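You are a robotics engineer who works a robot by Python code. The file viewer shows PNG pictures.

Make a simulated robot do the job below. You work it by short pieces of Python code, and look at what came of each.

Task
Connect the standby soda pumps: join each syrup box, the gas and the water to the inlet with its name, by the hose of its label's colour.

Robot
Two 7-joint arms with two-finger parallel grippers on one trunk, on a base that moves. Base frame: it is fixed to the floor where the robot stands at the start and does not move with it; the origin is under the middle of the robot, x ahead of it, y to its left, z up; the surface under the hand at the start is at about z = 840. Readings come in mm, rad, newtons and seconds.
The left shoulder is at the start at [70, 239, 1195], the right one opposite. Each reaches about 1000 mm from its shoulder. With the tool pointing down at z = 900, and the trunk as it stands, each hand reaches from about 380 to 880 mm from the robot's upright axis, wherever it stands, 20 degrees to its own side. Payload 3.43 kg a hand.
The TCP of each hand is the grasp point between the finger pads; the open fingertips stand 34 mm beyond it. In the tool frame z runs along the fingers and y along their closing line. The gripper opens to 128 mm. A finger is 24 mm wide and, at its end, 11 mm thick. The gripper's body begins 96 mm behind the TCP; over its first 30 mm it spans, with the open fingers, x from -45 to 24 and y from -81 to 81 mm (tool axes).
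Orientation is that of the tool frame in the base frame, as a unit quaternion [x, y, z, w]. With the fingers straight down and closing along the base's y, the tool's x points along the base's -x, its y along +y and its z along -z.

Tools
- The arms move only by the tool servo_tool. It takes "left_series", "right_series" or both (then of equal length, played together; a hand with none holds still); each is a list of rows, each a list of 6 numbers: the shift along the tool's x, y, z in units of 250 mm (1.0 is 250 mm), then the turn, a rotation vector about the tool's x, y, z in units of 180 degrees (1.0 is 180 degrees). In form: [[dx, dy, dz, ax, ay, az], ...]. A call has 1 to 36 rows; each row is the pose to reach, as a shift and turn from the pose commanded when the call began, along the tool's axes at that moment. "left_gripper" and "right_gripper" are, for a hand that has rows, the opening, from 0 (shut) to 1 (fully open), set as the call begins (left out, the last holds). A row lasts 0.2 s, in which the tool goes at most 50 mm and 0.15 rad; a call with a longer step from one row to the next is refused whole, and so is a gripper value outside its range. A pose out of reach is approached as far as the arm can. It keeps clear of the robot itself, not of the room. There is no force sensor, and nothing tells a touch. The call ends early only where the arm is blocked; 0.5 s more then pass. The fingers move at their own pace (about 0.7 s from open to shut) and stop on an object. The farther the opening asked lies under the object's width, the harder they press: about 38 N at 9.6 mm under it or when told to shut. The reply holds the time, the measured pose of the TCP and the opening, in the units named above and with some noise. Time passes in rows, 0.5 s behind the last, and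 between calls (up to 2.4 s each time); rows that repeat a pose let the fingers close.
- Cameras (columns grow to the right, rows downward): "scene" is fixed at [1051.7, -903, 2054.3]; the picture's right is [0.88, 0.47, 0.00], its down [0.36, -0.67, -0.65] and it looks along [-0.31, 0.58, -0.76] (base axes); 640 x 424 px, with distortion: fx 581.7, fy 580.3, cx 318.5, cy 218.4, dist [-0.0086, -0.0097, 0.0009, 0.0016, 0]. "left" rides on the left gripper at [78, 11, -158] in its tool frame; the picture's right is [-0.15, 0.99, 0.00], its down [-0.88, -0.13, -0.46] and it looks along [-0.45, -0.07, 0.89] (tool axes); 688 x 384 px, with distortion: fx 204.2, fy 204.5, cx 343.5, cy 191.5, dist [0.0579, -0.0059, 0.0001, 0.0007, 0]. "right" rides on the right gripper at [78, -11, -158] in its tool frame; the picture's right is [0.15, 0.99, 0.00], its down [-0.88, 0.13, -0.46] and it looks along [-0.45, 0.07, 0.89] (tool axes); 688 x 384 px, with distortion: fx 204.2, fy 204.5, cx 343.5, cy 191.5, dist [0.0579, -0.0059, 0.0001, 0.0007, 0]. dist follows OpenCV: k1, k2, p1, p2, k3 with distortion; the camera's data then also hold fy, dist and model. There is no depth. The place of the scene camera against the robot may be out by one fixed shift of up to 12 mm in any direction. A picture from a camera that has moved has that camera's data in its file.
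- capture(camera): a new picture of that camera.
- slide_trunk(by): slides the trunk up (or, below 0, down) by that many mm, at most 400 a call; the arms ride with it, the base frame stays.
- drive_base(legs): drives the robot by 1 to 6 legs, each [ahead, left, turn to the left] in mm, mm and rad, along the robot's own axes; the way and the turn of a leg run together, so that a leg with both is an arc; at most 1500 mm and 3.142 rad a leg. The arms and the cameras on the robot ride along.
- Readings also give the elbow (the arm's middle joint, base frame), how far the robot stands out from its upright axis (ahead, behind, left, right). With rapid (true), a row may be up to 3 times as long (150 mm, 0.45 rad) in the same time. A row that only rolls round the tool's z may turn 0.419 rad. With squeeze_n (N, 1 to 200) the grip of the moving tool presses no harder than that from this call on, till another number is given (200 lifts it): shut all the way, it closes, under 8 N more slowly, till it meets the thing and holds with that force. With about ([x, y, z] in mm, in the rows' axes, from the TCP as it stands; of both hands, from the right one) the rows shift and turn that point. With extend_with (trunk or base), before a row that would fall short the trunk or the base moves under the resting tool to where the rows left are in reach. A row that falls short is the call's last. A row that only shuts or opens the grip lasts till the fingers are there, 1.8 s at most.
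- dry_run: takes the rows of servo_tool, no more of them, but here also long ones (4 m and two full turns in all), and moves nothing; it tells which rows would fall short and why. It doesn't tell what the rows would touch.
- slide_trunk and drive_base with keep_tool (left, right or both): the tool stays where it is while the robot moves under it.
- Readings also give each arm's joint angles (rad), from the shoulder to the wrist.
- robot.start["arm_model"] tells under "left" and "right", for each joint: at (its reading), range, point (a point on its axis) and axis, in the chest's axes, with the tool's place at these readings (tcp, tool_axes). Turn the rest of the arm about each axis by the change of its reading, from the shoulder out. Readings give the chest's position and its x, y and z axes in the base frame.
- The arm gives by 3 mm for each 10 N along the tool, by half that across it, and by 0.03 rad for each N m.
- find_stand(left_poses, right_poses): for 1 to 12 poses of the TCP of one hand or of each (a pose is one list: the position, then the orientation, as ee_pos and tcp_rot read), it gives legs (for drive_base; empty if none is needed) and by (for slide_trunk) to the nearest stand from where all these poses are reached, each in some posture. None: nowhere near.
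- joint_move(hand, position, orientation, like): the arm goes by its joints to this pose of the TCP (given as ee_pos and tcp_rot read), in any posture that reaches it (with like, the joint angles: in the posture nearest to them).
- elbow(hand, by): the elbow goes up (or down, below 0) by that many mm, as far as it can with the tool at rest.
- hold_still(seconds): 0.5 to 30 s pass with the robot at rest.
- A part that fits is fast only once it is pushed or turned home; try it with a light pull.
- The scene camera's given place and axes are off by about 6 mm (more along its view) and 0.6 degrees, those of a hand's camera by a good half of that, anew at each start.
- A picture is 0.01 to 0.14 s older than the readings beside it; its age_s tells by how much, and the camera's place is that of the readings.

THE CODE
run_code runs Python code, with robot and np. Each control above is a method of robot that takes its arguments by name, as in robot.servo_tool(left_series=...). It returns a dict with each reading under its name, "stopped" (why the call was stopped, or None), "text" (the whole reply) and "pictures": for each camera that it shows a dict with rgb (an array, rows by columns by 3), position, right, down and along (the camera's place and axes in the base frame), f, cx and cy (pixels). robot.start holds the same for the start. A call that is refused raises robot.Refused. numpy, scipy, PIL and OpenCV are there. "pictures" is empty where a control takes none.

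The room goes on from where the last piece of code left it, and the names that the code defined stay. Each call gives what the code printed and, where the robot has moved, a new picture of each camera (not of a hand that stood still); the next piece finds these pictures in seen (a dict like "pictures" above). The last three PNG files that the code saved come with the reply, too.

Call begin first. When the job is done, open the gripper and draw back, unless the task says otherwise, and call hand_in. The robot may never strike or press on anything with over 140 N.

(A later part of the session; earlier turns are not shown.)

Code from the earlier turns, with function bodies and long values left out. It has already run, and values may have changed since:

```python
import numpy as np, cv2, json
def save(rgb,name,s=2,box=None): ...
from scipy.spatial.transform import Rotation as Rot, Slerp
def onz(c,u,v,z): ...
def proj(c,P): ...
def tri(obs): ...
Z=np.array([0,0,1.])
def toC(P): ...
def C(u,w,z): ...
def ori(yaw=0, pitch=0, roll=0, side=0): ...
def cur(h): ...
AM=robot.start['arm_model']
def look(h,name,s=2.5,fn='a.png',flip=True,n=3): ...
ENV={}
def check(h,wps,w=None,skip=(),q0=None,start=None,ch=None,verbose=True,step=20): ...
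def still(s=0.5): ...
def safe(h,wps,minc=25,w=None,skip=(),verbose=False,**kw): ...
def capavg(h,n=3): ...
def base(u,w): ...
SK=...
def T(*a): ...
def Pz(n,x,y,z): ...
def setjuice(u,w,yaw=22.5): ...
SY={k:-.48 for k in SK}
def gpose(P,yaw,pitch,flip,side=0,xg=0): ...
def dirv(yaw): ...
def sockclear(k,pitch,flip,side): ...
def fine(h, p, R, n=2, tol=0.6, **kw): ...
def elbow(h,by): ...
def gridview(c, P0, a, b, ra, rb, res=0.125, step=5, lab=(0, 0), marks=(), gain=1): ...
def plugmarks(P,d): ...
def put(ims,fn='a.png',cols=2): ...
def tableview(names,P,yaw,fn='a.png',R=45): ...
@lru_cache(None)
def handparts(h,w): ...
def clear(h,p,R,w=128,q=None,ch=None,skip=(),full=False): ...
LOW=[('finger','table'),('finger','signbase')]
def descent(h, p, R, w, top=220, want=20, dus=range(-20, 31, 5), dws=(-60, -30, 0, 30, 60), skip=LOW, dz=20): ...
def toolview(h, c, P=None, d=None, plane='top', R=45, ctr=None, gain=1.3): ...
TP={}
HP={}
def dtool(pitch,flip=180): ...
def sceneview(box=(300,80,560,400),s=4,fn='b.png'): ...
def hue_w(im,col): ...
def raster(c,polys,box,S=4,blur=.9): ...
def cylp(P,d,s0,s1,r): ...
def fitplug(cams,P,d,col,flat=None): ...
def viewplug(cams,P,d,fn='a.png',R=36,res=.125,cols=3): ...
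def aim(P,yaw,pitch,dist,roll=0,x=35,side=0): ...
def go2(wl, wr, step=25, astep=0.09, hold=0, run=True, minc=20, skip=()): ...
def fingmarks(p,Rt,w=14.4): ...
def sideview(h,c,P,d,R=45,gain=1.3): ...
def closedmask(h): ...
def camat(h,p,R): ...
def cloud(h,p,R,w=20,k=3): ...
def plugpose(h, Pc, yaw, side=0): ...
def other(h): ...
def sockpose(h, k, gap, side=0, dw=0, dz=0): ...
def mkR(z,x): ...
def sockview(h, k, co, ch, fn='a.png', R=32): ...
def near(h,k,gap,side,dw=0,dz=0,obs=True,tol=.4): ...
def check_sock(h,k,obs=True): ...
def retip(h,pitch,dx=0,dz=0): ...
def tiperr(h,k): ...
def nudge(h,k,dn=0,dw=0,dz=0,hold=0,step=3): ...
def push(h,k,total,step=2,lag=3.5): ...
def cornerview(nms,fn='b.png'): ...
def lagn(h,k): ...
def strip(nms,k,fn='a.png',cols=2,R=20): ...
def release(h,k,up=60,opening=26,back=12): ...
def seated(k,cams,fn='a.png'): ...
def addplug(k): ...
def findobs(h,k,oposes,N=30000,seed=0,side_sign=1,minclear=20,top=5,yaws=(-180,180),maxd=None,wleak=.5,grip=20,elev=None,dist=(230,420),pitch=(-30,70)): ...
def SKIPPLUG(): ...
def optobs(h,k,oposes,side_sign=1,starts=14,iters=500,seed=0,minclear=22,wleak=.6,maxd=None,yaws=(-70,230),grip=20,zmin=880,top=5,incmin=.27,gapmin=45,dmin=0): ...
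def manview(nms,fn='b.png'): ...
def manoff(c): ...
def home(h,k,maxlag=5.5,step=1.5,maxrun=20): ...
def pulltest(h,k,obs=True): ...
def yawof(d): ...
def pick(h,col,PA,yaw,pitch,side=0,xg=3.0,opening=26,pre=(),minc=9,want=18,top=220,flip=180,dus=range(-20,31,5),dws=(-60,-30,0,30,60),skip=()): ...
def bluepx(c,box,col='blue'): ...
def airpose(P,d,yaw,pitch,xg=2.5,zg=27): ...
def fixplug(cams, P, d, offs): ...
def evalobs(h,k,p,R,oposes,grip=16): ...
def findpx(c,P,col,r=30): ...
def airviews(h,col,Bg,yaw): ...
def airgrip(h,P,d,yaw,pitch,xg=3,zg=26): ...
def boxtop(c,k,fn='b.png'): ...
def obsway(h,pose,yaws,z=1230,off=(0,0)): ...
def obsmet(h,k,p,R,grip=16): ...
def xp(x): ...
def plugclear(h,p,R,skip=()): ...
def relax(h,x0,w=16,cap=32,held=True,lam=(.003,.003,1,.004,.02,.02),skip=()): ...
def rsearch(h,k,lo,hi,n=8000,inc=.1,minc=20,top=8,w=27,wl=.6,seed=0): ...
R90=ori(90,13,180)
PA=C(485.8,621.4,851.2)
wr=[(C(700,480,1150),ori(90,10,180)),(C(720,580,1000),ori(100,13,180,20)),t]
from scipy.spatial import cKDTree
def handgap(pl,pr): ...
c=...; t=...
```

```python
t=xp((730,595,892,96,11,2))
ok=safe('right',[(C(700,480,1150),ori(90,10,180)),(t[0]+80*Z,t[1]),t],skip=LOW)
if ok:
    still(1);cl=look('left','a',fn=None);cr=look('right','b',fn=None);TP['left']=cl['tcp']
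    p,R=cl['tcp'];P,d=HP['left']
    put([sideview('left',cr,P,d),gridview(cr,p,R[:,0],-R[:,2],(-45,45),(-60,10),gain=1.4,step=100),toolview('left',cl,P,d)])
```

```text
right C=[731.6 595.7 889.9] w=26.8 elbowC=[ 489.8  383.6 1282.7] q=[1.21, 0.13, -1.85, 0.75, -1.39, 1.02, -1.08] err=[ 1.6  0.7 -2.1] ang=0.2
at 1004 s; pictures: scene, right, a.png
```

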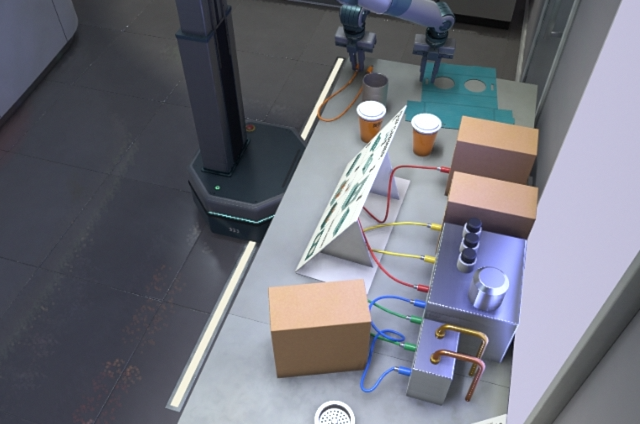

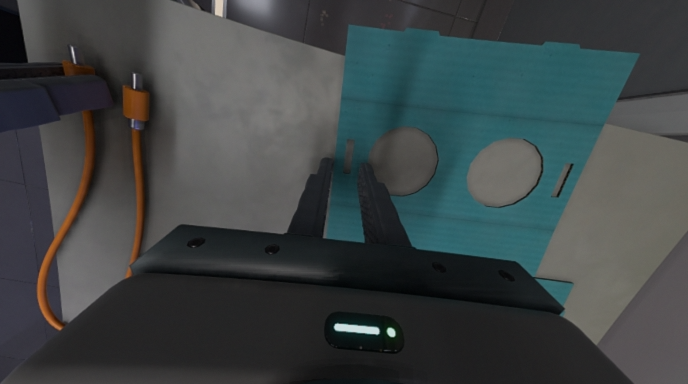

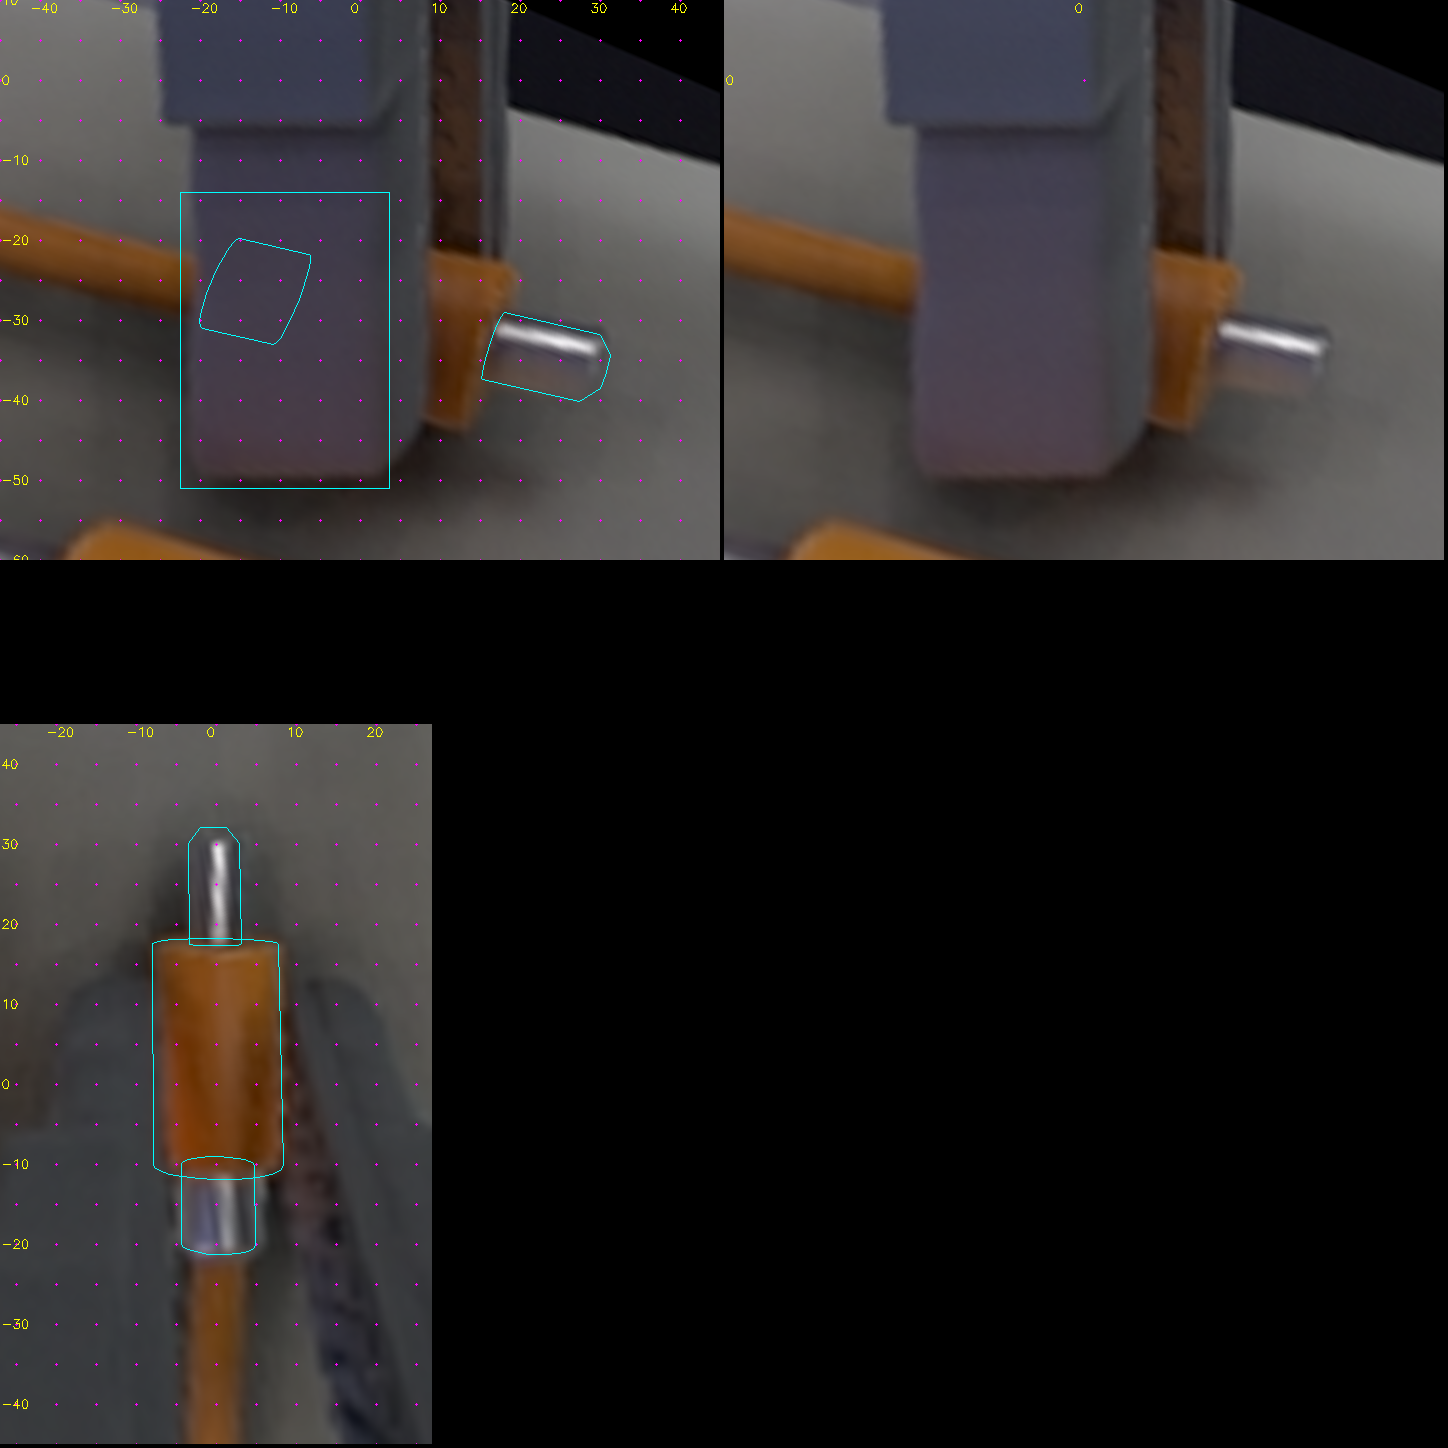

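```python
HP['left']=[np.array([3.5,0,30.2]),dtool(13)]
PB=C(527.6,615.1,850.3);g=gpose(PB,83.2,16.5,180,0,3.5)
for x in[(470,790,890,90,5,0),(450,780,890,90,0,0),(440,770,890,95,0,-10),(430,760,890,100,0,-15),(440,790,890,95,0,0)]:
    t=xp(x);print(x,[round(handgap(t,(g[0]+z*Z,g[1]))) for z in(0,50,100)],check('left',[t],skip=LOW,verbose=False))
```

```text
(470, 790, 890, 90, 5, 0) [79, 75, 72] ((74.1, 'body', 'table'), np.float64(1.7180559079634224e-14), array([ 1.3,  0.4, -2.2,  1.9,  1.1, -1.1,  0.1]))
(450, 780, 890, 90, 0, 0) [93, 93, 93] ((74.7, 'body', 'table'), np.float64(3.642934041314626e-14), array([ 1.3,  0.5, -2.2,  2. ,  1. , -1. ,  0.1]))
(440, 770, 890, 95, 0, -10) [100, 109, 114] ((74.6, 'body', 'table'), np.float64(4.929732118538907e-15), array([ 1.3,  0.4, -2.2,  2.1,  0.7, -1.1,  0.5]))
(430, 760, 890, 100, 0, -15) [101, 109, 118] ((74.5, 'body', 'table'), np.float64(3.247170935773754e-12), array([ 1.2,  0.4, -2.3,  2.1,  0.6, -1.3,  0.7]))
(440, 790, 890, 95, 0, 0) [106, 106, 106] ((74.4, 'body', 'table'), np.float64(2.564090499224581e-14), array([ 1.3,  0.5, -2.2,  2. ,  1. , -1. ,  0.2]))
at 1004 s; pictures: none, as the robot has not moved
```

```python
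p,R=cur('left')
ok=safe('left',[(p+14*Z,R),(C(478,690,888),ori(88,10,180,-5)),(C(468,762,886),ori(92,2,180,-12))],skip=LOW,step=8,astep=.04,minc=15)
still(1);cr=look('right','b',fn=None);cl=look('left','a',fn=None)
P1,d1=fitplug([cr],PB,dirv(83.2),'orange',flat=True);print(toC(P1),yawof(d1))
viewplug([cr],P1,d1)
print([round(handgap(cur('left'),(g[0]+z*Z,g[1]))) for z in(0,50,100)])
```

```text
left C=[468.6 760.8 885.9] w=14.7 elbowC=[ 459.9 1035.3 1300. ] q=[1.25, 0.41, -2.2, 1.98, 0.71, -1.16, 0.39] err=[ 0.6 -1.2 -0.1] ang=0.5
[532.4 622.6 850.3] 68.23205916784981
[81, 86, 91]
at 1011 s; pictures: scene, left, a.png
```

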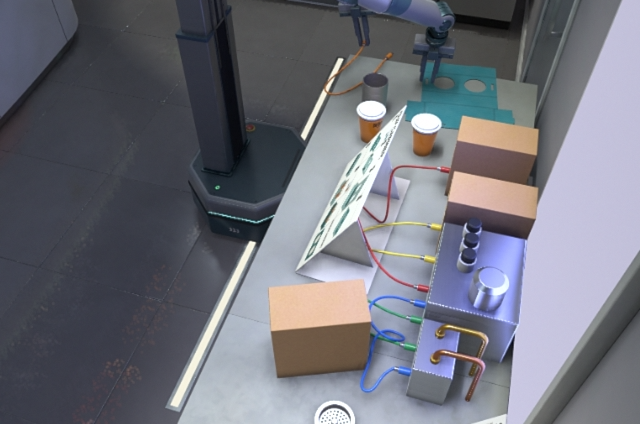

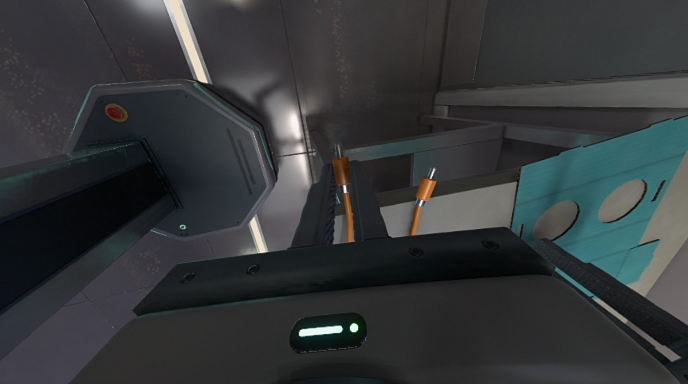

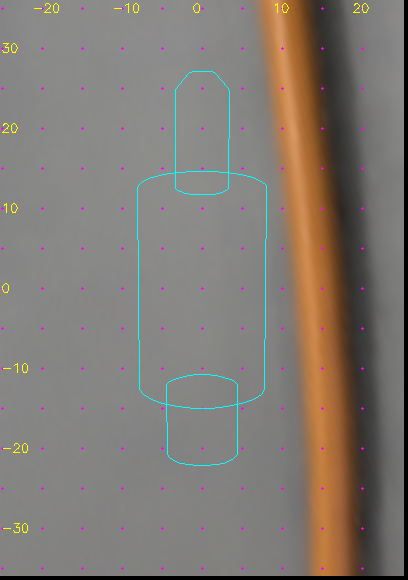

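```python
save(cr['rgb'].clip(0,255),'b.png',2,(0,0,688,384)) if True else None
Pq=onz(cl,426,188,850.3);print(toC(Pq))
P1,d1=fitplug([cl],Pq,dirv(70),'orange',flat=True);print(toC(P1),yawof(d1),proj(cr,[P1]))
for px in[(380,196),(450,187),(518,179)]: print('edge',toC(onz(cl,*px,841.5)))
viewplug([cl],P1,d1)
c=sceneview((310,30,430,130),8,fn='c.png')
```

```text
[572.  724.8 850.3]
[571.9 724.3 850.3] 70.39726083109075 [[187.1 -30.8]]
edge [519.  721.1 841.5]
edge [610.  715.  841.5]
edge [705.4 707.8 841.5]
at 1011 s; pictures: b.png, a.png, c.png
```

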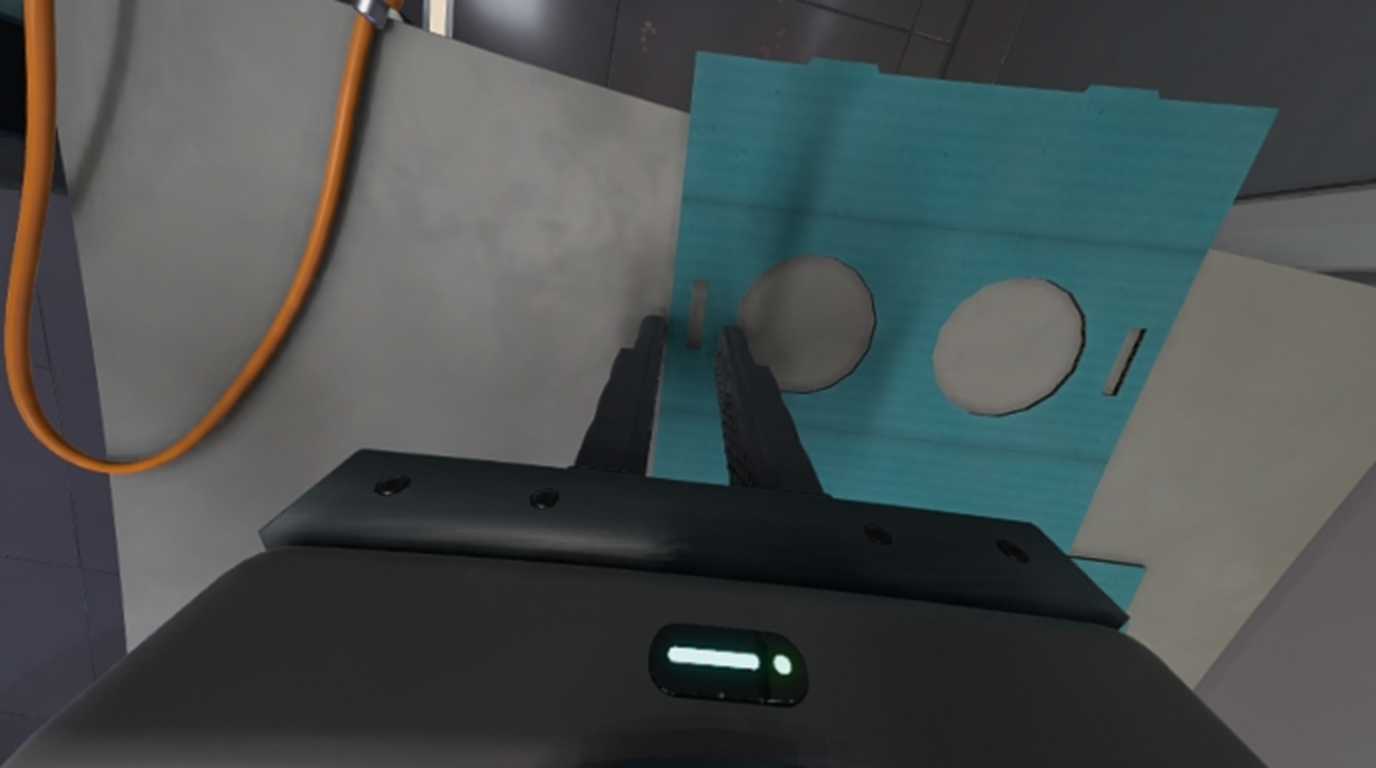

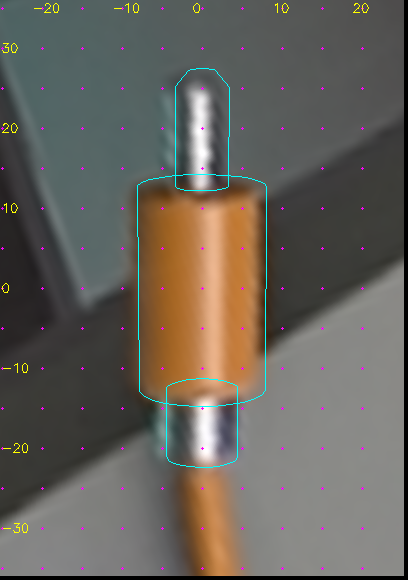

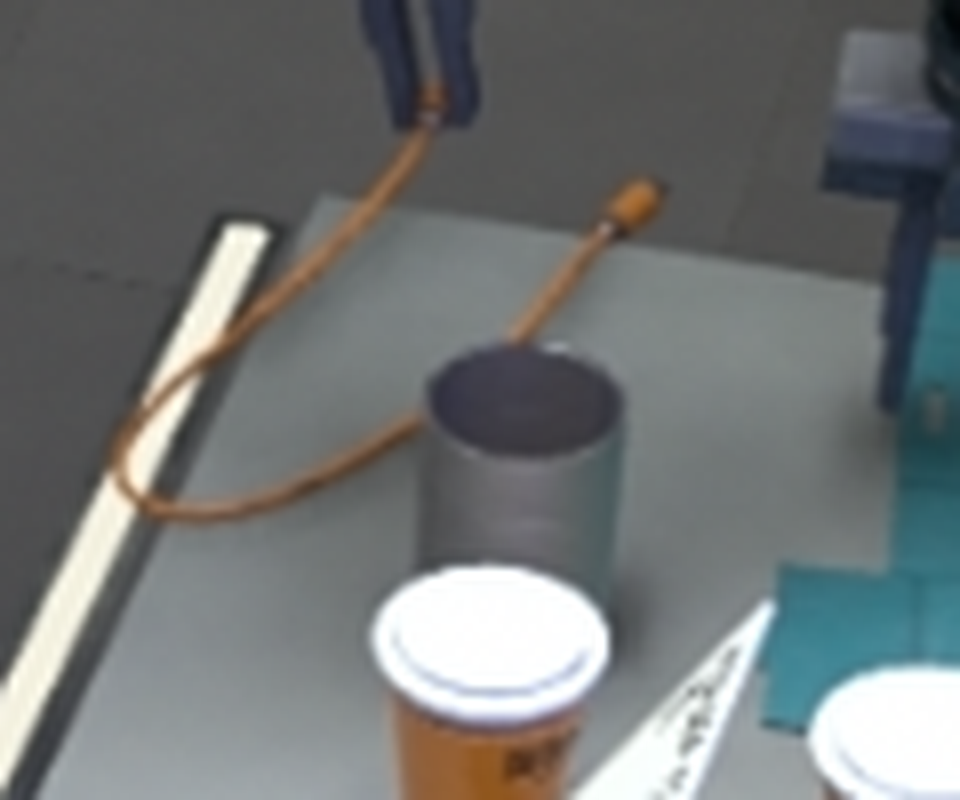

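```python
p,R=cur('left');PL=p+R@HP['left'][0];print(toC(PL),toC(R@HP['left'][1]*100))
dl=R@HP['left'][1]
def rolled(p,R,P,d,ang):
    Q=Rot.from_rotvec(np.radians(ang)*d).as_matrix();return (P+Q@(p-P),Q@R)
for al in(0,-10,-20,-30,-40):
    tl=rolled(p,R,PL,dl,al);print('left',al,toC(tl[0]-236*tl[1][:,2]),check('left',[tl],skip=LOW,verbose=False))
    out=[]
    for sr in(0,10,20,30):
        Rr=ori(70,13,180,sr);tr=(P1-Rr@np.array([3.5,0,27]),Rr);out.append(round(handgap(tl,tr)))
    print('   gaps',out)
for sr in(0,10,20,30):
    Rr=ori(70,13,180,sr);tr=(P1-Rr@np.array([3.5,0,27]),Rr);print(sr,toC(tr[0]-236*Rr[:,2]),check('right',[(tr[0]-80*Rr[:,2],Rr),tr],skip=LOW,verbose=False))
```

```text
[474.1 766.8 856.6] [  0.5  98.2 -18.7]
left 0 [ 419.3  752.1 1116.7] ((94.0, 'body', 'table'), np.float64(1.2989750547041367e-15), array([ 1.3,  0.4, -2.2,  2. ,  0.7, -1.2,  0.4]))
   gaps [3, 22, 44, 63]
left -10 [ 376.2  749.8 1103.6] ((87.0, 'body', 'table'), np.float64(4.09292775364486e-15), array([ 1.2,  0.4, -2.2,  2. ,  0.5, -1.3,  0.6]))
   gaps [19, 44, 66, 66]
left -20 [ 336.1  746.2 1083.3] ((78.7, 'body', 'table'), np.float64(6.909495333793478e-15), array([ 1.1,  0.4, -2.2,  2.1,  0.3, -1.5,  0.7]))
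   gaps [42, 65, 70, 69]
left -30 [ 300.2  741.3 1056.6] ((69.9, 'body', 'table'), np.float64(5.060100522184138e-12), array([ 1. ,  0.4, -2.3,  2. ,  0.1, -1.6,  0.8]))
   gaps [63, 69, 72, 72]
left -40 [ 269.5  735.3 1024.1] ((60.8, 'body', 'table'), np.float64(2.3852446528002746e-11), array([ 0.9,  0.3, -2.3,  2. , -0.1, -1.8,  0.8]))
   gaps [68, 73, 75, 75]
0 [ 550.5  665.5 1105.8] ((60.5, 'forearm', 'can'), np.float64(7.951596929428674e-12), array([ 1.2,  0.1, -2.1,  1.4, -2. ,  0.8,  0.3]))
10 [ 592.2  650.3 1101.9] ((63.2, 'forearm', 'can'), np.float64(5.260756301073289e-12), array([ 1.2,  0.1, -2. ,  1.3, -1.6,  0.8, -0. ]))
20 [ 632.6  635.6 1090.4] ((65.6, 'body', 'table'), np.float64(2.7957667412608466e-12), array([ 1.2,  0.1, -1.9,  1.1, -1.4,  0.9, -0.3]))
30 [ 670.6  621.8 1071.5] ((61.5, 'forearm', 'cup1'), np.float64(9.072415016959649e-13), array([ 1.1,  0.1, -1.8,  0.9, -1.2,  1.1, -0.5]))
at 1011 s; pictures: none, as the robot has not moved
```

```python
safe('left',[rolled(p,R,PL,dl,-8)],skip=LOW,step=5,astep=.03)
Rr=ori(70,13,180,20)
t1=(C(700,670,905),ori(75,13,180,10))
print(handgap(cur('left'),t1))
safe('right',[(C(725,600,930),ori(90,12,180,5)),t1],skip=LOW,step=20);still(1.5)
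c1=look('right','d1',fn=None);cl=look('left','a',fn=None)
Pa,e=tri([findpx(c1,P1,'orange',r=20),findpx(cl,P1,'orange',r=14)]);print(toC(Pa),e)
Pa,da=fitplug([c1,cl],Pa,dirv(70),'orange');print(toC(Pa),yawof(da),np.degrees(np.arcsin(da[2])))
viewplug([c1,cl],Pa,da)
```

```text
left C=[464.5 760.1 884.6] w=14.7 elbowC=[ 452.5 1032.1 1279.2] q=[1.2, 0.41, -2.2, 2.03, 0.52, -1.28, 0.52] err=[ 0.3 -1.7 -0.3] ang=0.2
172.50582907551166
right C=[701.  671.4 904. ] w=26.8 elbowC=[ 491.   411.5 1283. ] q=[1.2, 0.06, -1.83, 0.79, -1.35, 1.02, -0.63] err=[ 1.   1.4 -1. ] ang=0.2
[573.9 713.  818.9] [0.3, 0.3]
[567.8 709.9 818.3] 101.93788898840441 -33.25508514162739
Traceback (most recent call last):
  File "code199", line 9, in <module>
    viewplug([c1,cl],Pa,da)
    ~~~~~~~~^^^^^^^^^^^^^^^
  File "code45", line 47, in viewplug
    ims.append(gridview(c,P,a,b,(-R*.7,R*.7),(-R,R),marks=plugmarks(P,d),gain=1.2,res=res))
                                                          ~~~~~~~~~^^^^^
  File "code35", line 29, in plugmarks
    h=PL['h'];e=h+PL['ln']
      ~~^^^^^
IndexError: only integers, slices (`:`), ellipsis (`...`), numpy.newaxis (`None`) and integer or boolean arrays are valid indices
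at 1017 s; pictures: scene, right, left
```

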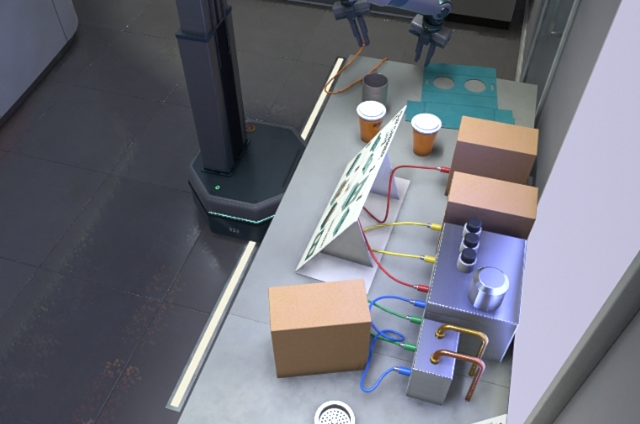

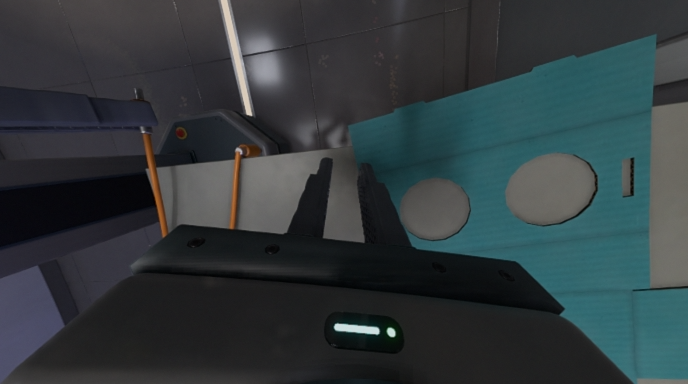

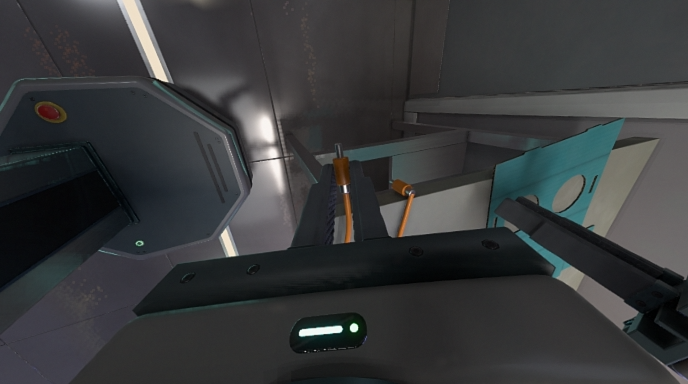

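```python
PLw=PL
import gc
old=[o for o in gc.get_objects() if isinstance(o,dict) and 'ln' in o and 'h' in o and len(o)<15]
print(old)
wl=[(C(490,770,960),ori(90,13,180,-5)),(C(520,800,1150),ori(88,20,180)),(C(540,860,1400),ori(85,28,180)),(C(550,930,1680),ori(80,32,180))]
print(check('left',wl,skip=LOW))
print(np.array(AM['left']['range']).round(2).tolist())
```

```text
[]
   [490. 770. 960.] (107.3, 'body', 'table') ikerr 0.000 [1.42, 0.35, -2.15, 1.96, 1.11, -1.31, 0.21]
   [ 520.  800. 1150.] (180.0, 'body', 'table') ikerr 0.000 [1.76, 0.41, -2.01, 2.04, 1.55, -1.52, -0.02]
   [ 540.  860. 1400.] (329.2, 'finger', 'can') ikerr 0.000 [2.25, 0.47, -2.0, 1.95, 1.93, -1.76, -0.39]
   [ 550.  930. 1680.] (426.4, 'forearm', 'wall') ikerr 0.000 [2.77, 0.34, -2.32, 1.43, 2.12, -1.92, -1.18]
((107.3, 'body', 'table'), np.float64(1.3071230219913696e-10), array([ 2.8,  0.3, -2.3,  1.4,  2.1, -1.9, -1.2]))
[[-1.15, 2.97], [-0.4, 2.57], [-2.57, 2.57], [0.03, 2.51], [-2.86, 2.86], [-2.01, 2.01], [-3.0, 3.0]]
at 1017 s; pictures: none, as the robot has not moved
```

```python
PL=dict(h=13,ln=15,r=8,rn=3.3,rf=4.5,lf=9)
ok=safe('right',[(C(720,600,1000),ori(80,12,180,5)),(C(680,430,1200),ori(85,10,180))],skip=LOW)
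if ok:
    ok=safe('left',wl[:2],skip=LOW,step=14,astep=.05)
    still(1);c=sceneview((300,0,450,150),6,fn='c.png')
```

```text
right C=[ 681.8  429.3 1199. ] w=26.8 elbowC=[ 437.2  153.9 1492.2] q=[1.72, 0.71, -1.84, 1.61, -1.36, 1.25, -0.62] err=[ 1.8 -0.7 -1. ] ang=0.4
left C=[ 521.1  800.5 1149.1] w=14.7 elbowC=[ 484.7 1033.9 1505.5] q=[1.74, 0.41, -2.02, 2.04, 1.54, -1.51, -0.01] err=[ 1.1  0.5 -0.9] ang=0.5
at 1027 s; pictures: scene, right, left, c.png
```

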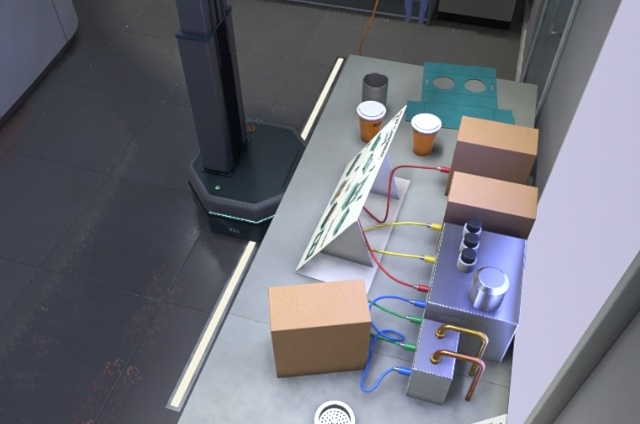

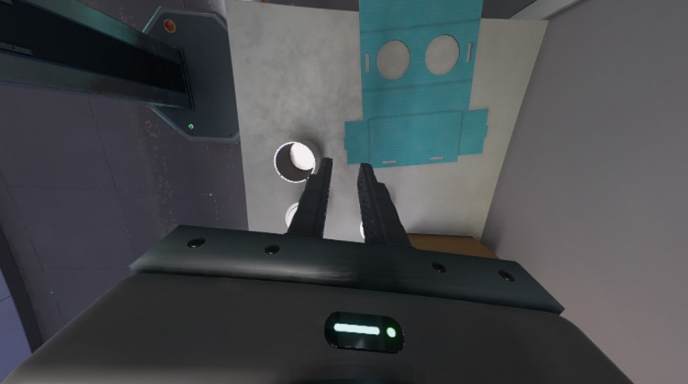

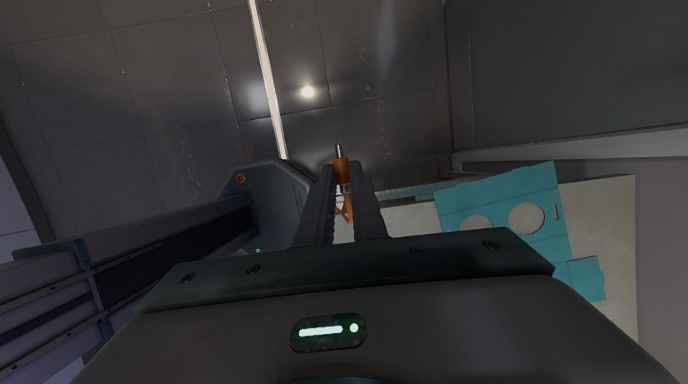

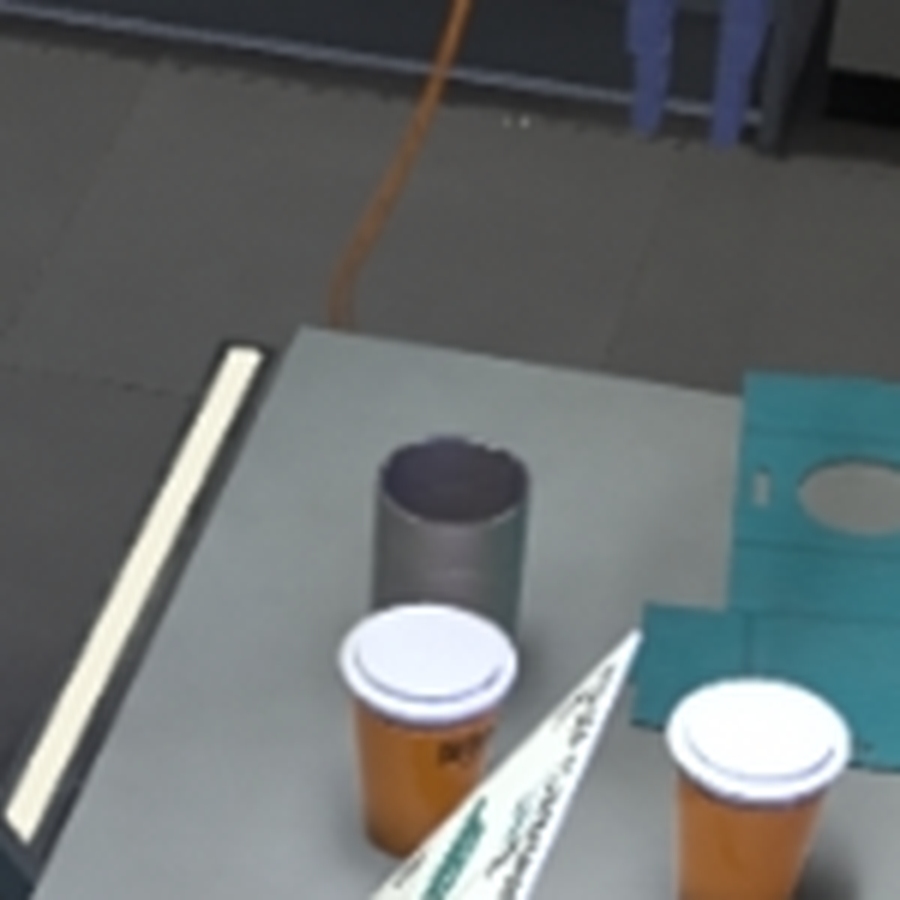

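```python
ok=safe('left',[(C(530,940,1180),ori(82,22,180))],skip=LOW,step=8,astep=.04)
still(5)
wl=[(C(540,940,1420),ori(80,28,180)),(C(550,935,1740),ori(75,32,180))]
ok=safe('left',wl,skip=LOW,step=16,astep=.05)
still(5)
t=(C(560,520,1150),ori(90,72,0))
print(check('right',[(C(650,430,1250),ori(85,10,90)),(C(600,430,1250),ori(90,20,0)),t],skip=LOW))
print(check('right',[(C(650,430,1250),ori(85,10,270)),(C(600,430,1250),ori(90,20,0)),t],skip=LOW))
```

```text
left C=[ 530.8  941.8 1179.1] w=14.7 elbowC=[ 409.6 1150.5 1529. ] q=[1.87, 0.73, -2.1, 2.14, 1.45, -1.53, -0.34] err=[ 0.8  1.8 -0.9] ang=0.4
left C=[ 550.2  937.3 1739.9] w=14.7 elbowC=[ 252.9 1006.6 1825.7] q=[2.77, 0.35, -2.24, 1.29, 2.05, -2.01, -1.35] err=[ 0.2  2.3 -0.1] ang=0.3
   [ 650.  430. 1250.] (176.5, 'finger', 'can') ikerr 0.000 [1.74, 0.77, -1.72, 1.73, -1.37, 1.37, -2.11]
   [ 600.  430. 1250.] (191.0, 'forearm', 'sign') ikerr 0.374 [2.26, 0.65, -2.55, 2.25, -1.79, 0.53, -2.98]
   [ 560.  520. 1150.] (112.3, 'finger', 'can') ikerr 0.477 [1.68, 0.83, -2.41, 1.82, -2.69, -0.64, -2.45]
((112.3, 'finger', 'can'), np.float64(0.47652664718995025), array([ 1.7,  0.8, -2.4,  1.8, -2.7, -0.6, -2.4]))
   [ 650.  430. 1250.] (176.5, 'finger', 'can') ikerr 0.000 [1.88, 0.74, -1.95, 1.73, -1.27, 1.23, 1.0]
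   [ 600.  430. 1250.] (217.0, 'finger', 'can') ikerr 0.000 [1.99, 0.85, -2.09, 1.89, -1.14, 1.03, 2.43]
   [ 560.  520. 1150.] (112.3, 'finger', 'can') ikerr 0.000 [1.13, 0.99, -1.59, 1.82, -0.46, 0.64, 1.48]
((112.3, 'finger', 'can'), np.float64(2.3000388673065034e-13), array([ 1.1,  1. , -1.6,  1.8, -0.5,  0.6,  1.5]))
at 1054 s; pictures: scene, left
```

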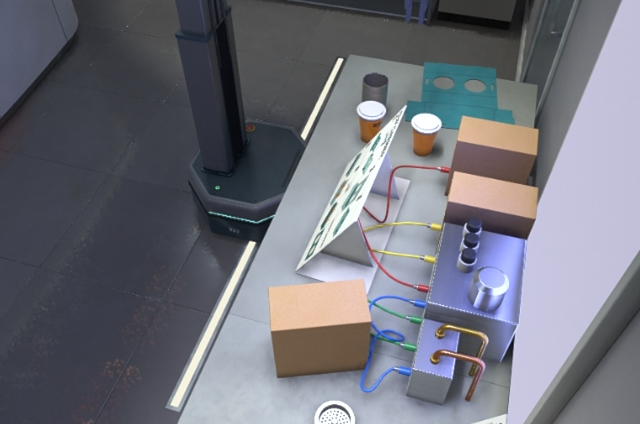

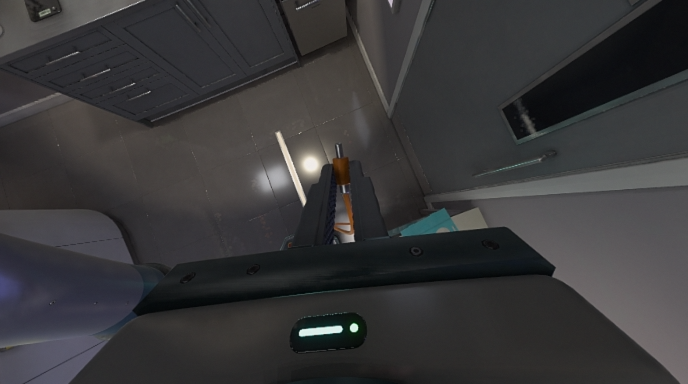

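```python
ok=safe('right',[(C(650,430,1250),ori(85,10,270)),(C(600,430,1250),ori(90,20,0)),(C(560,540,1150),ori(90,72,0))],skip=LOW,step=30,astep=.13)
still(2);c1=look('right','d0',fn=None)
print(proj(c1,[C(550,850,z) for z in(1000,1050,1100,1150,1200)]))
```

```text
right C=[ 559.3  540.2 1150.2] w=26.8 elbowC=[ 343.6   73.5 1328.7] q=[1.12, 0.95, -1.57, 1.83, -0.51, 0.6, 1.53] err=[-0.7  0.2  0.2] ang=0.5
[[351.3 100.4]
 [348.3 123.9]
 [345.5 146.4]
 [342.8 168. ]
 [340.1 188.8]]
at 1064 s; pictures: scene, right
```

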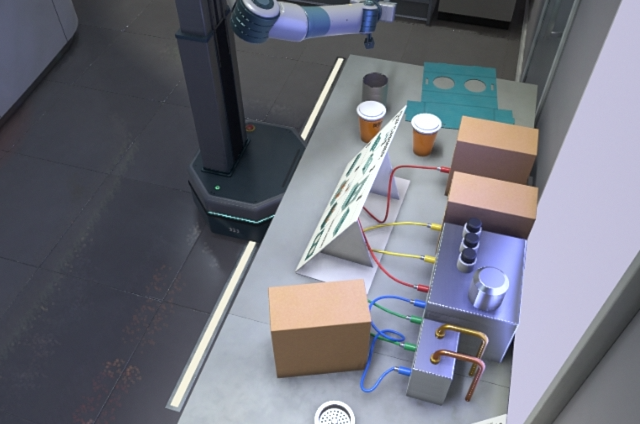

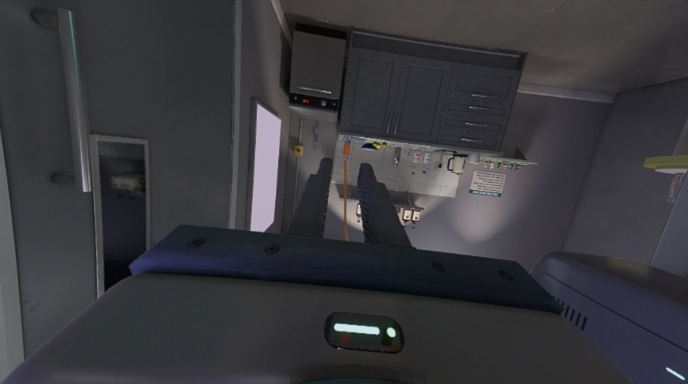

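```python
Bg=C(548,850,1105)
def tryaim(yaw,dist,P=None,pitch=78):
    t=aim(Bg if P is None else P,yaw,pitch,dist);print(yaw,toC(t[0]),check('right',[t],skip=LOW,verbose=False));return t
for y in(70,90,110,120): tryaim(y,130)
ok=safe('right',aim(Bg,108,78,140),skip=LOW);still(1);c2=look('right','d2',fn=None)
P,e=tri([findpx(c1,Bg,'orange',r=10),findpx(c2,Bg,'orange',r=40)]);print(toC(P),e)
```

```text
70 [ 507.   737.3 1166.3] ((102.3, 'forearm', 'can'), np.float64(9.72643364146695e-13), array([ 1.2,  0.6, -1.9,  2.2, -0.5, -0.5,  1.6]))
90 [ 548.   730.1 1166.3] ((83.0, 'forearm', 'can'), np.float64(4.3970106560553705e-14), array([ 1.1,  0.6, -1.6,  1.8, -0.5,  0.3,  1.6]))
110 [ 589.   737.3 1166.3] ((75.6, 'forearm', 'can'), np.float64(2.2356489608888395e-14), array([ 1.2,  0.4, -1.5,  1.4, -0.5,  0.9,  1.5]))
120 [ 607.9  746.2 1166.3] ((78.8, 'forearm', 'can'), np.float64(2.51501977696551e-13), array([ 1.2,  0.3, -1.5,  1.1, -0.4,  1.2,  1.4]))
right C=[ 587.9  727.  1166.7] w=26.8 elbowC=[ 457.8  244.9 1294. ] q=[1.16, 0.47, -1.54, 1.45, -0.46, 0.84, 1.5] err=[-0.2  0.4 -1.6] ang=0.2
[ 546.7  870.7 1107.6] [0.5, 0.5]
at 1067 s; pictures: scene, right
```

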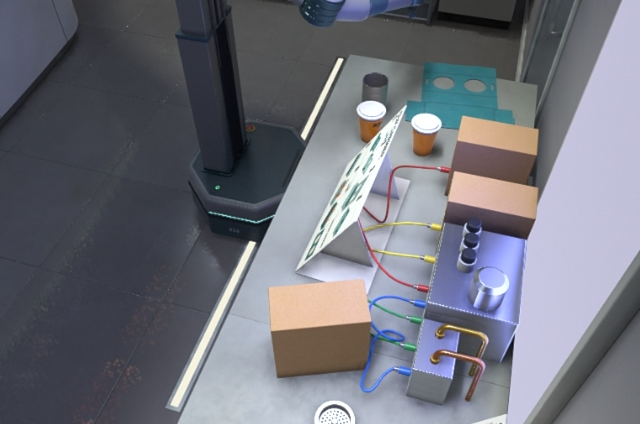

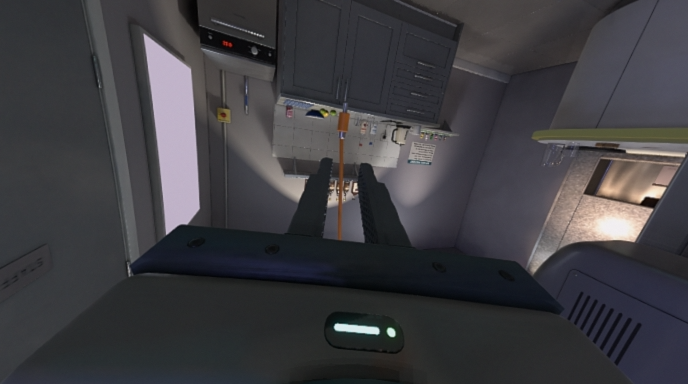

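```python
Bg=P.copy()
for y in(90,100,115,125): tryaim(y,90)
g=airpose(P,-Z,92,13,3.5,26);print(check('right',[g],skip=LOW,verbose=False))
t=aim(P,112,78,60);t=(t[0]+C(110,40,0),t[1]);print(toC(t[0]),check('right',[t],skip=LOW,verbose=False),proj(camat('right',*t),[P]),toC(camat('right',*t)['position']))
```

```text
90 [ 546.7  790.  1160.6] ((69.7, 'forearm', 'can'), np.float64(2.386013485777887e-13), array([ 1.2,  0.5, -1.7,  1.8, -0.6,  0.2,  1.7]))
100 [ 560.8  791.2 1160.6] ((66.1, 'forearm', 'can'), np.float64(5.699446712644097e-15), array([ 1.1,  0.4, -1.6,  1.6, -0.5,  0.5,  1.6]))
115 [ 580.9  797.5 1160.6] ((68.4, 'forearm', 'can'), np.float64(4.1701368538168875e-14), array([ 1.2,  0.3, -1.6,  1.3, -0.5,  0.9,  1.5]))
125 [ 593.1  804.6 1160.6] ((72.8, 'forearm', 'can'), np.float64(1.5117777940801747e-12), array([ 1.2,  0.1, -1.6,  1. , -0.4,  1.3,  1.4]))
((62.8, 'forearm', 'can'), np.float64(3.813060971184218e-15), array([ 1.1,  0.3, -1.7,  1.6, -0.6,  0.2,  1.6]))
[ 676.   863.  1154.3] ((70.2, 'forearm', 'can'), np.float64(6.446109153124371e-10), array([ 1.2, -0.1, -1.5,  0.6, -0.4,  1.2,  1.4])) [[455.9 145.2]] [ 750.8  708.8 1113.5]
at 1067 s; pictures: none, as the robot has not moved
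```

```python
t=aim(P,116,78,70);t=(t[0]+C(75,25,0),t[1])
ok=safe('right',[t],skip=LOW,step=20);still(1.5);c2=look('right','d2',fn=None)
ok=safe('right',[aim(P,110,78,100),aim(P,100,78,85)],skip=LOW,step=20);still(1.5);c3=look('right','d3',fn=None)
P3,e=tri([findpx(c2,P,'orange',r=15),findpx(c3,P,'orange',r=15)]);print(toC(P3),e)
P3,d3=fitplug([c2,c3],P3,-Z,'orange');print(toC(P3),toC(d3*100));viewplug([c2,c3],P3,d3)
```

```text
right C=[ 648.8  841.9 1155.4] w=26.8 elbowC=[ 494.5  428.7 1296. ] q=[1.2, 0.03, -1.52, 0.78, -0.43, 1.21, 1.4] err=[ 0.2  1.2 -1. ] ang=0.2
right C=[ 559.7  796.5 1157.8] w=26.8 elbowC=[ 462.2  269.1 1280.8] q=[1.15, 0.41, -1.6, 1.6, -0.52, 0.49, 1.6] err=[-0.2  0.5 -1.7] ang=0.5
[ 543.9  875.2 1106.8] [1.2, 1.2]
[ 544.6  875.  1107.1] [  -0.9    1.3 -100. ]
at 1074 s; pictures: scene, right, a.png
```

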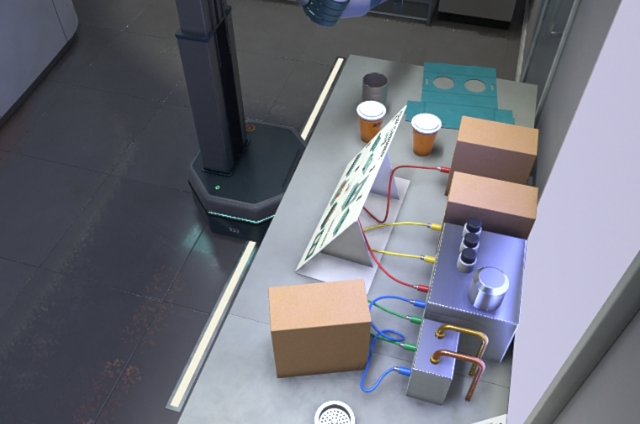

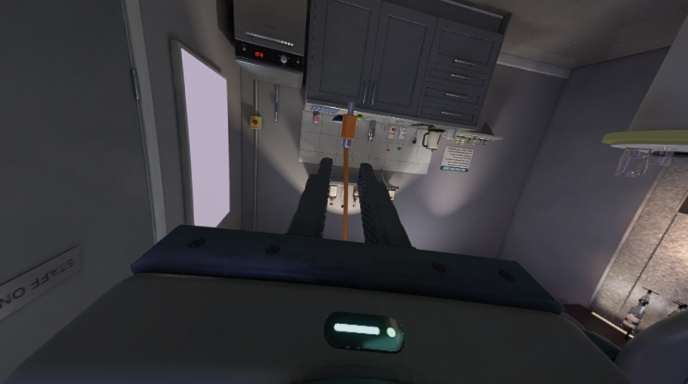

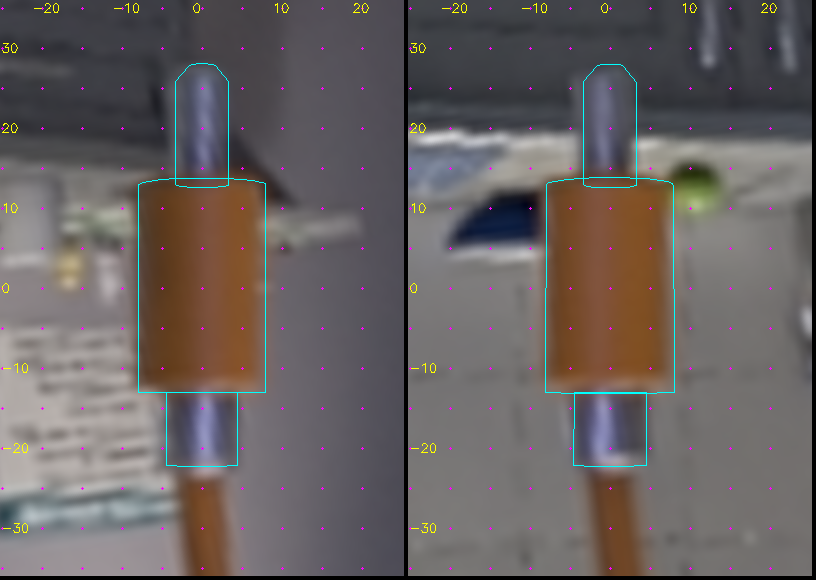

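```python
still(3)
cs=[]
for i in range(5):
    still(.5);c=capavg('right',1);cs.append(c);Pq,dq=fitplug([c2,c],P3,d3,'orange');print(toC(Pq))
d3=-Z.copy()*1.0
airgrip('right',P3,d3,100,13,3.5,26)
```

```text
[ 544.7  874.9 1107.1]
[ 544.8  874.8 1107. ]
[ 544.8  874.8 1107.1]
[ 544.8  874.8 1107.1]
[ 544.8  874.8 1107. ]
right C=[ 548.2  850.8 1116. ] w=26.8 elbowC=[ 464.6  321.1 1258.2] q=[1.09, 0.28, -1.62, 1.49, -0.54, 0.45, 1.56] err=[-0.7  0.  -0.4] ang=0.5
off [-0.4  0.4  0.8]
right C=[ 551.1  851.2 1116. ] w=14.1 elbowC=[ 466.8  320.1 1257.2] q=[1.09, 0.28, -1.62, 1.49, -0.54, 0.46, 1.56] err=[ 2.6 -0.1 -0.5] ang=0.3
[array([ 3.6,  0. , 26.3]), array([1. , 0. , 0.2])]
at 1086 s; pictures: scene, right, c.png
```

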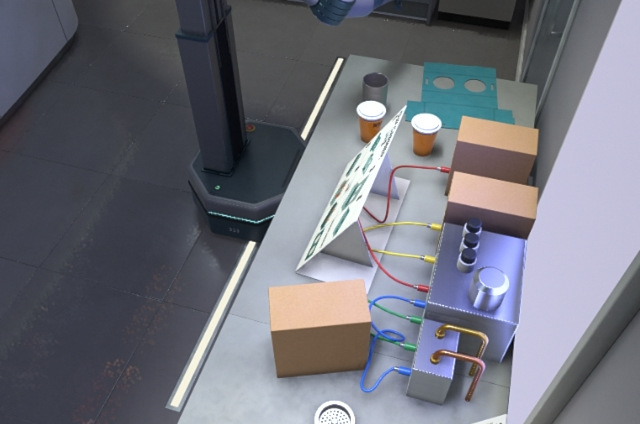

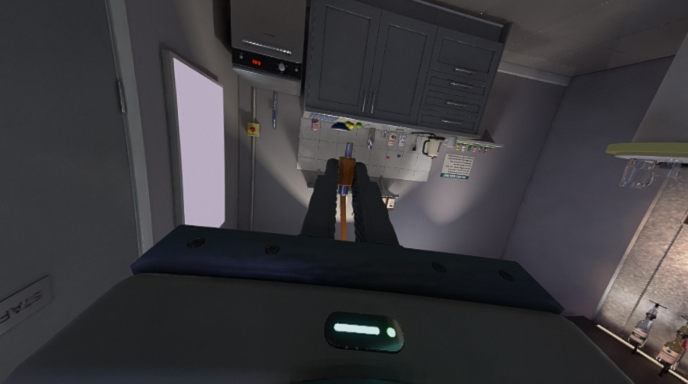

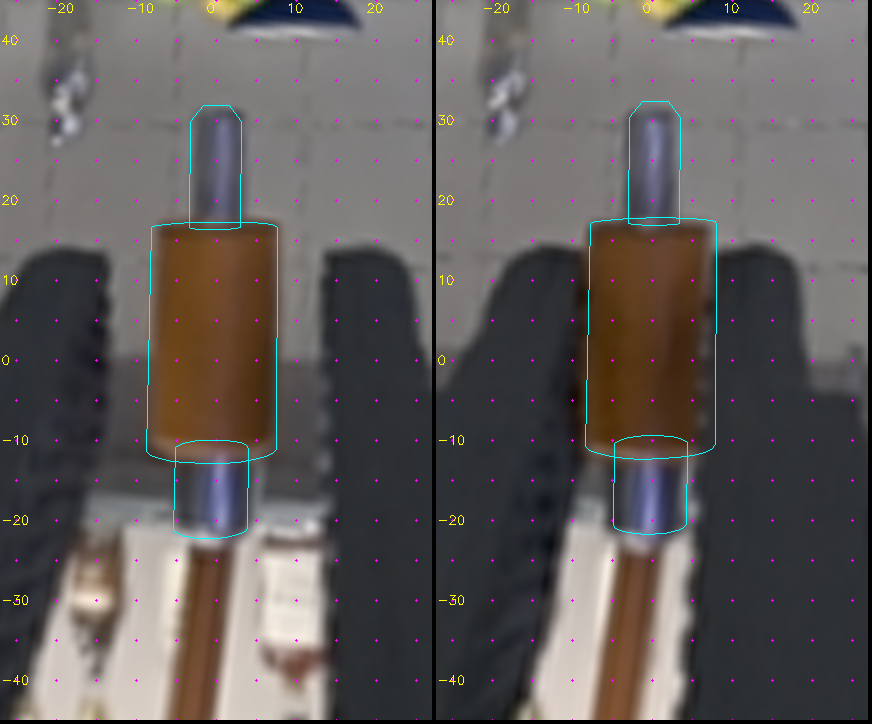

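```python
HP['right']=[np.array([2.9,0,26.3]),dtool(13)]
pr,Rr=cur('right')
wl=[(C(550,940,1640),ori(78,25,180)),(C(540,950,1560),ori(78,18,180)),(C(525,930,1480),ori(75,12,180)),(C(520,880,1450),ori(70,10,180))]
wr=[(pr+C(0,-30,30),Rr),(C(540,700,1270),ori(102,50,0)),(C(525,560,1390),ori(105,15,0)),(C(520,480,1450),ori(110,-10,0))]
go2(wl,wr,run=False)
```

```text
[ 550.  940. 1640.] (468.8, 'finger', 'wall') ikerr 0.000 [2.74, 0.45, -2.3, 1.55, 2.16, -1.83, -1.13]
   [ 540.  950. 1560.] (470.7, 'finger', 'wall') ikerr 0.000 [2.68, 0.6, -2.26, 1.74, 2.15, -1.72, -1.0]
   [ 525.  930. 1480.] (481.3, 'finger', 'wall') ikerr 0.000 [2.6, 0.68, -2.25, 1.93, 2.13, -1.55, -0.91]
   [ 520.  880. 1450.] (483.2, 'forearm', 'wall') ikerr 0.000 [2.54, 0.62, -2.2, 1.99, 2.14, -1.45, -0.87]
   [ 548.5  821.3 1146.5] (61.8, 'forearm', 'can') ikerr 0.000 [1.15, 0.36, -1.64, 1.6, -0.53, 0.43, 1.6]
   [ 540.  700. 1270.] (90.2, 'forearm', 'can') ikerr 0.000 [1.9, 0.49, -2.09, 1.93, -0.57, 0.46, 2.06]
   [ 525.  560. 1390.] (307.4, 'forearm', 'sign') ikerr 0.000 [2.44, 0.47, -2.28, 1.96, -0.68, 0.97, 2.28]
   [ 520.  480. 1450.] (380.7, 'finger', 'can') ikerr 0.000 [2.6, 0.43, -2.28, 1.96, -0.87, 1.32, 2.3]
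plug distance 355 584 hand gap 255 (468.8, 'finger', 'wall') 0.0 (61.8, 'forearm', 'can') 0.0
at 1086 s; pictures: none, as the robot has not moved
```

```python
ok=go2(wl,wr,step=22,astep=.08,hold=2)
SK['juice']=C(572.5,-518,890.3);SY['juice']=22.5
print(ENV['juice'],toC(ENV['juice'][1]))
```

```text
plug distance 355 584 hand gap 255 (468.8, 'finger', 'wall') 0.0 (61.8, 'forearm', 'can') 0.0
left C=[ 521.2  882.3 1450. ] w=14.7 elbowC=[ 319. 1128. 1714.] q=[2.46, 0.67, -2.09, 1.99, 2.09, -1.53, -0.84] err=[1.2 2.3 0. ] ang=0.4
right C=[ 522.   480.3 1449. ] w=14.0 elbowC=[ 333.3  231.7 1762.5] q=[2.53, 0.48, -2.17, 1.96, -0.93, 1.39, 2.36] err=[ 2.   0.3 -1. ] ang=0.3
('box', array([ 745.9, -339.8,  945. ]), array([[ 0.8, -0.6,  0. ],
       [ 0.6,  0.8,  0. ],
       [ 0. ,  0. ,  1. ]]), array([ 99.,  52., 105.])) [ 664.  -480.5  945. ]
at 1093 s; pictures: scene, right, left
```

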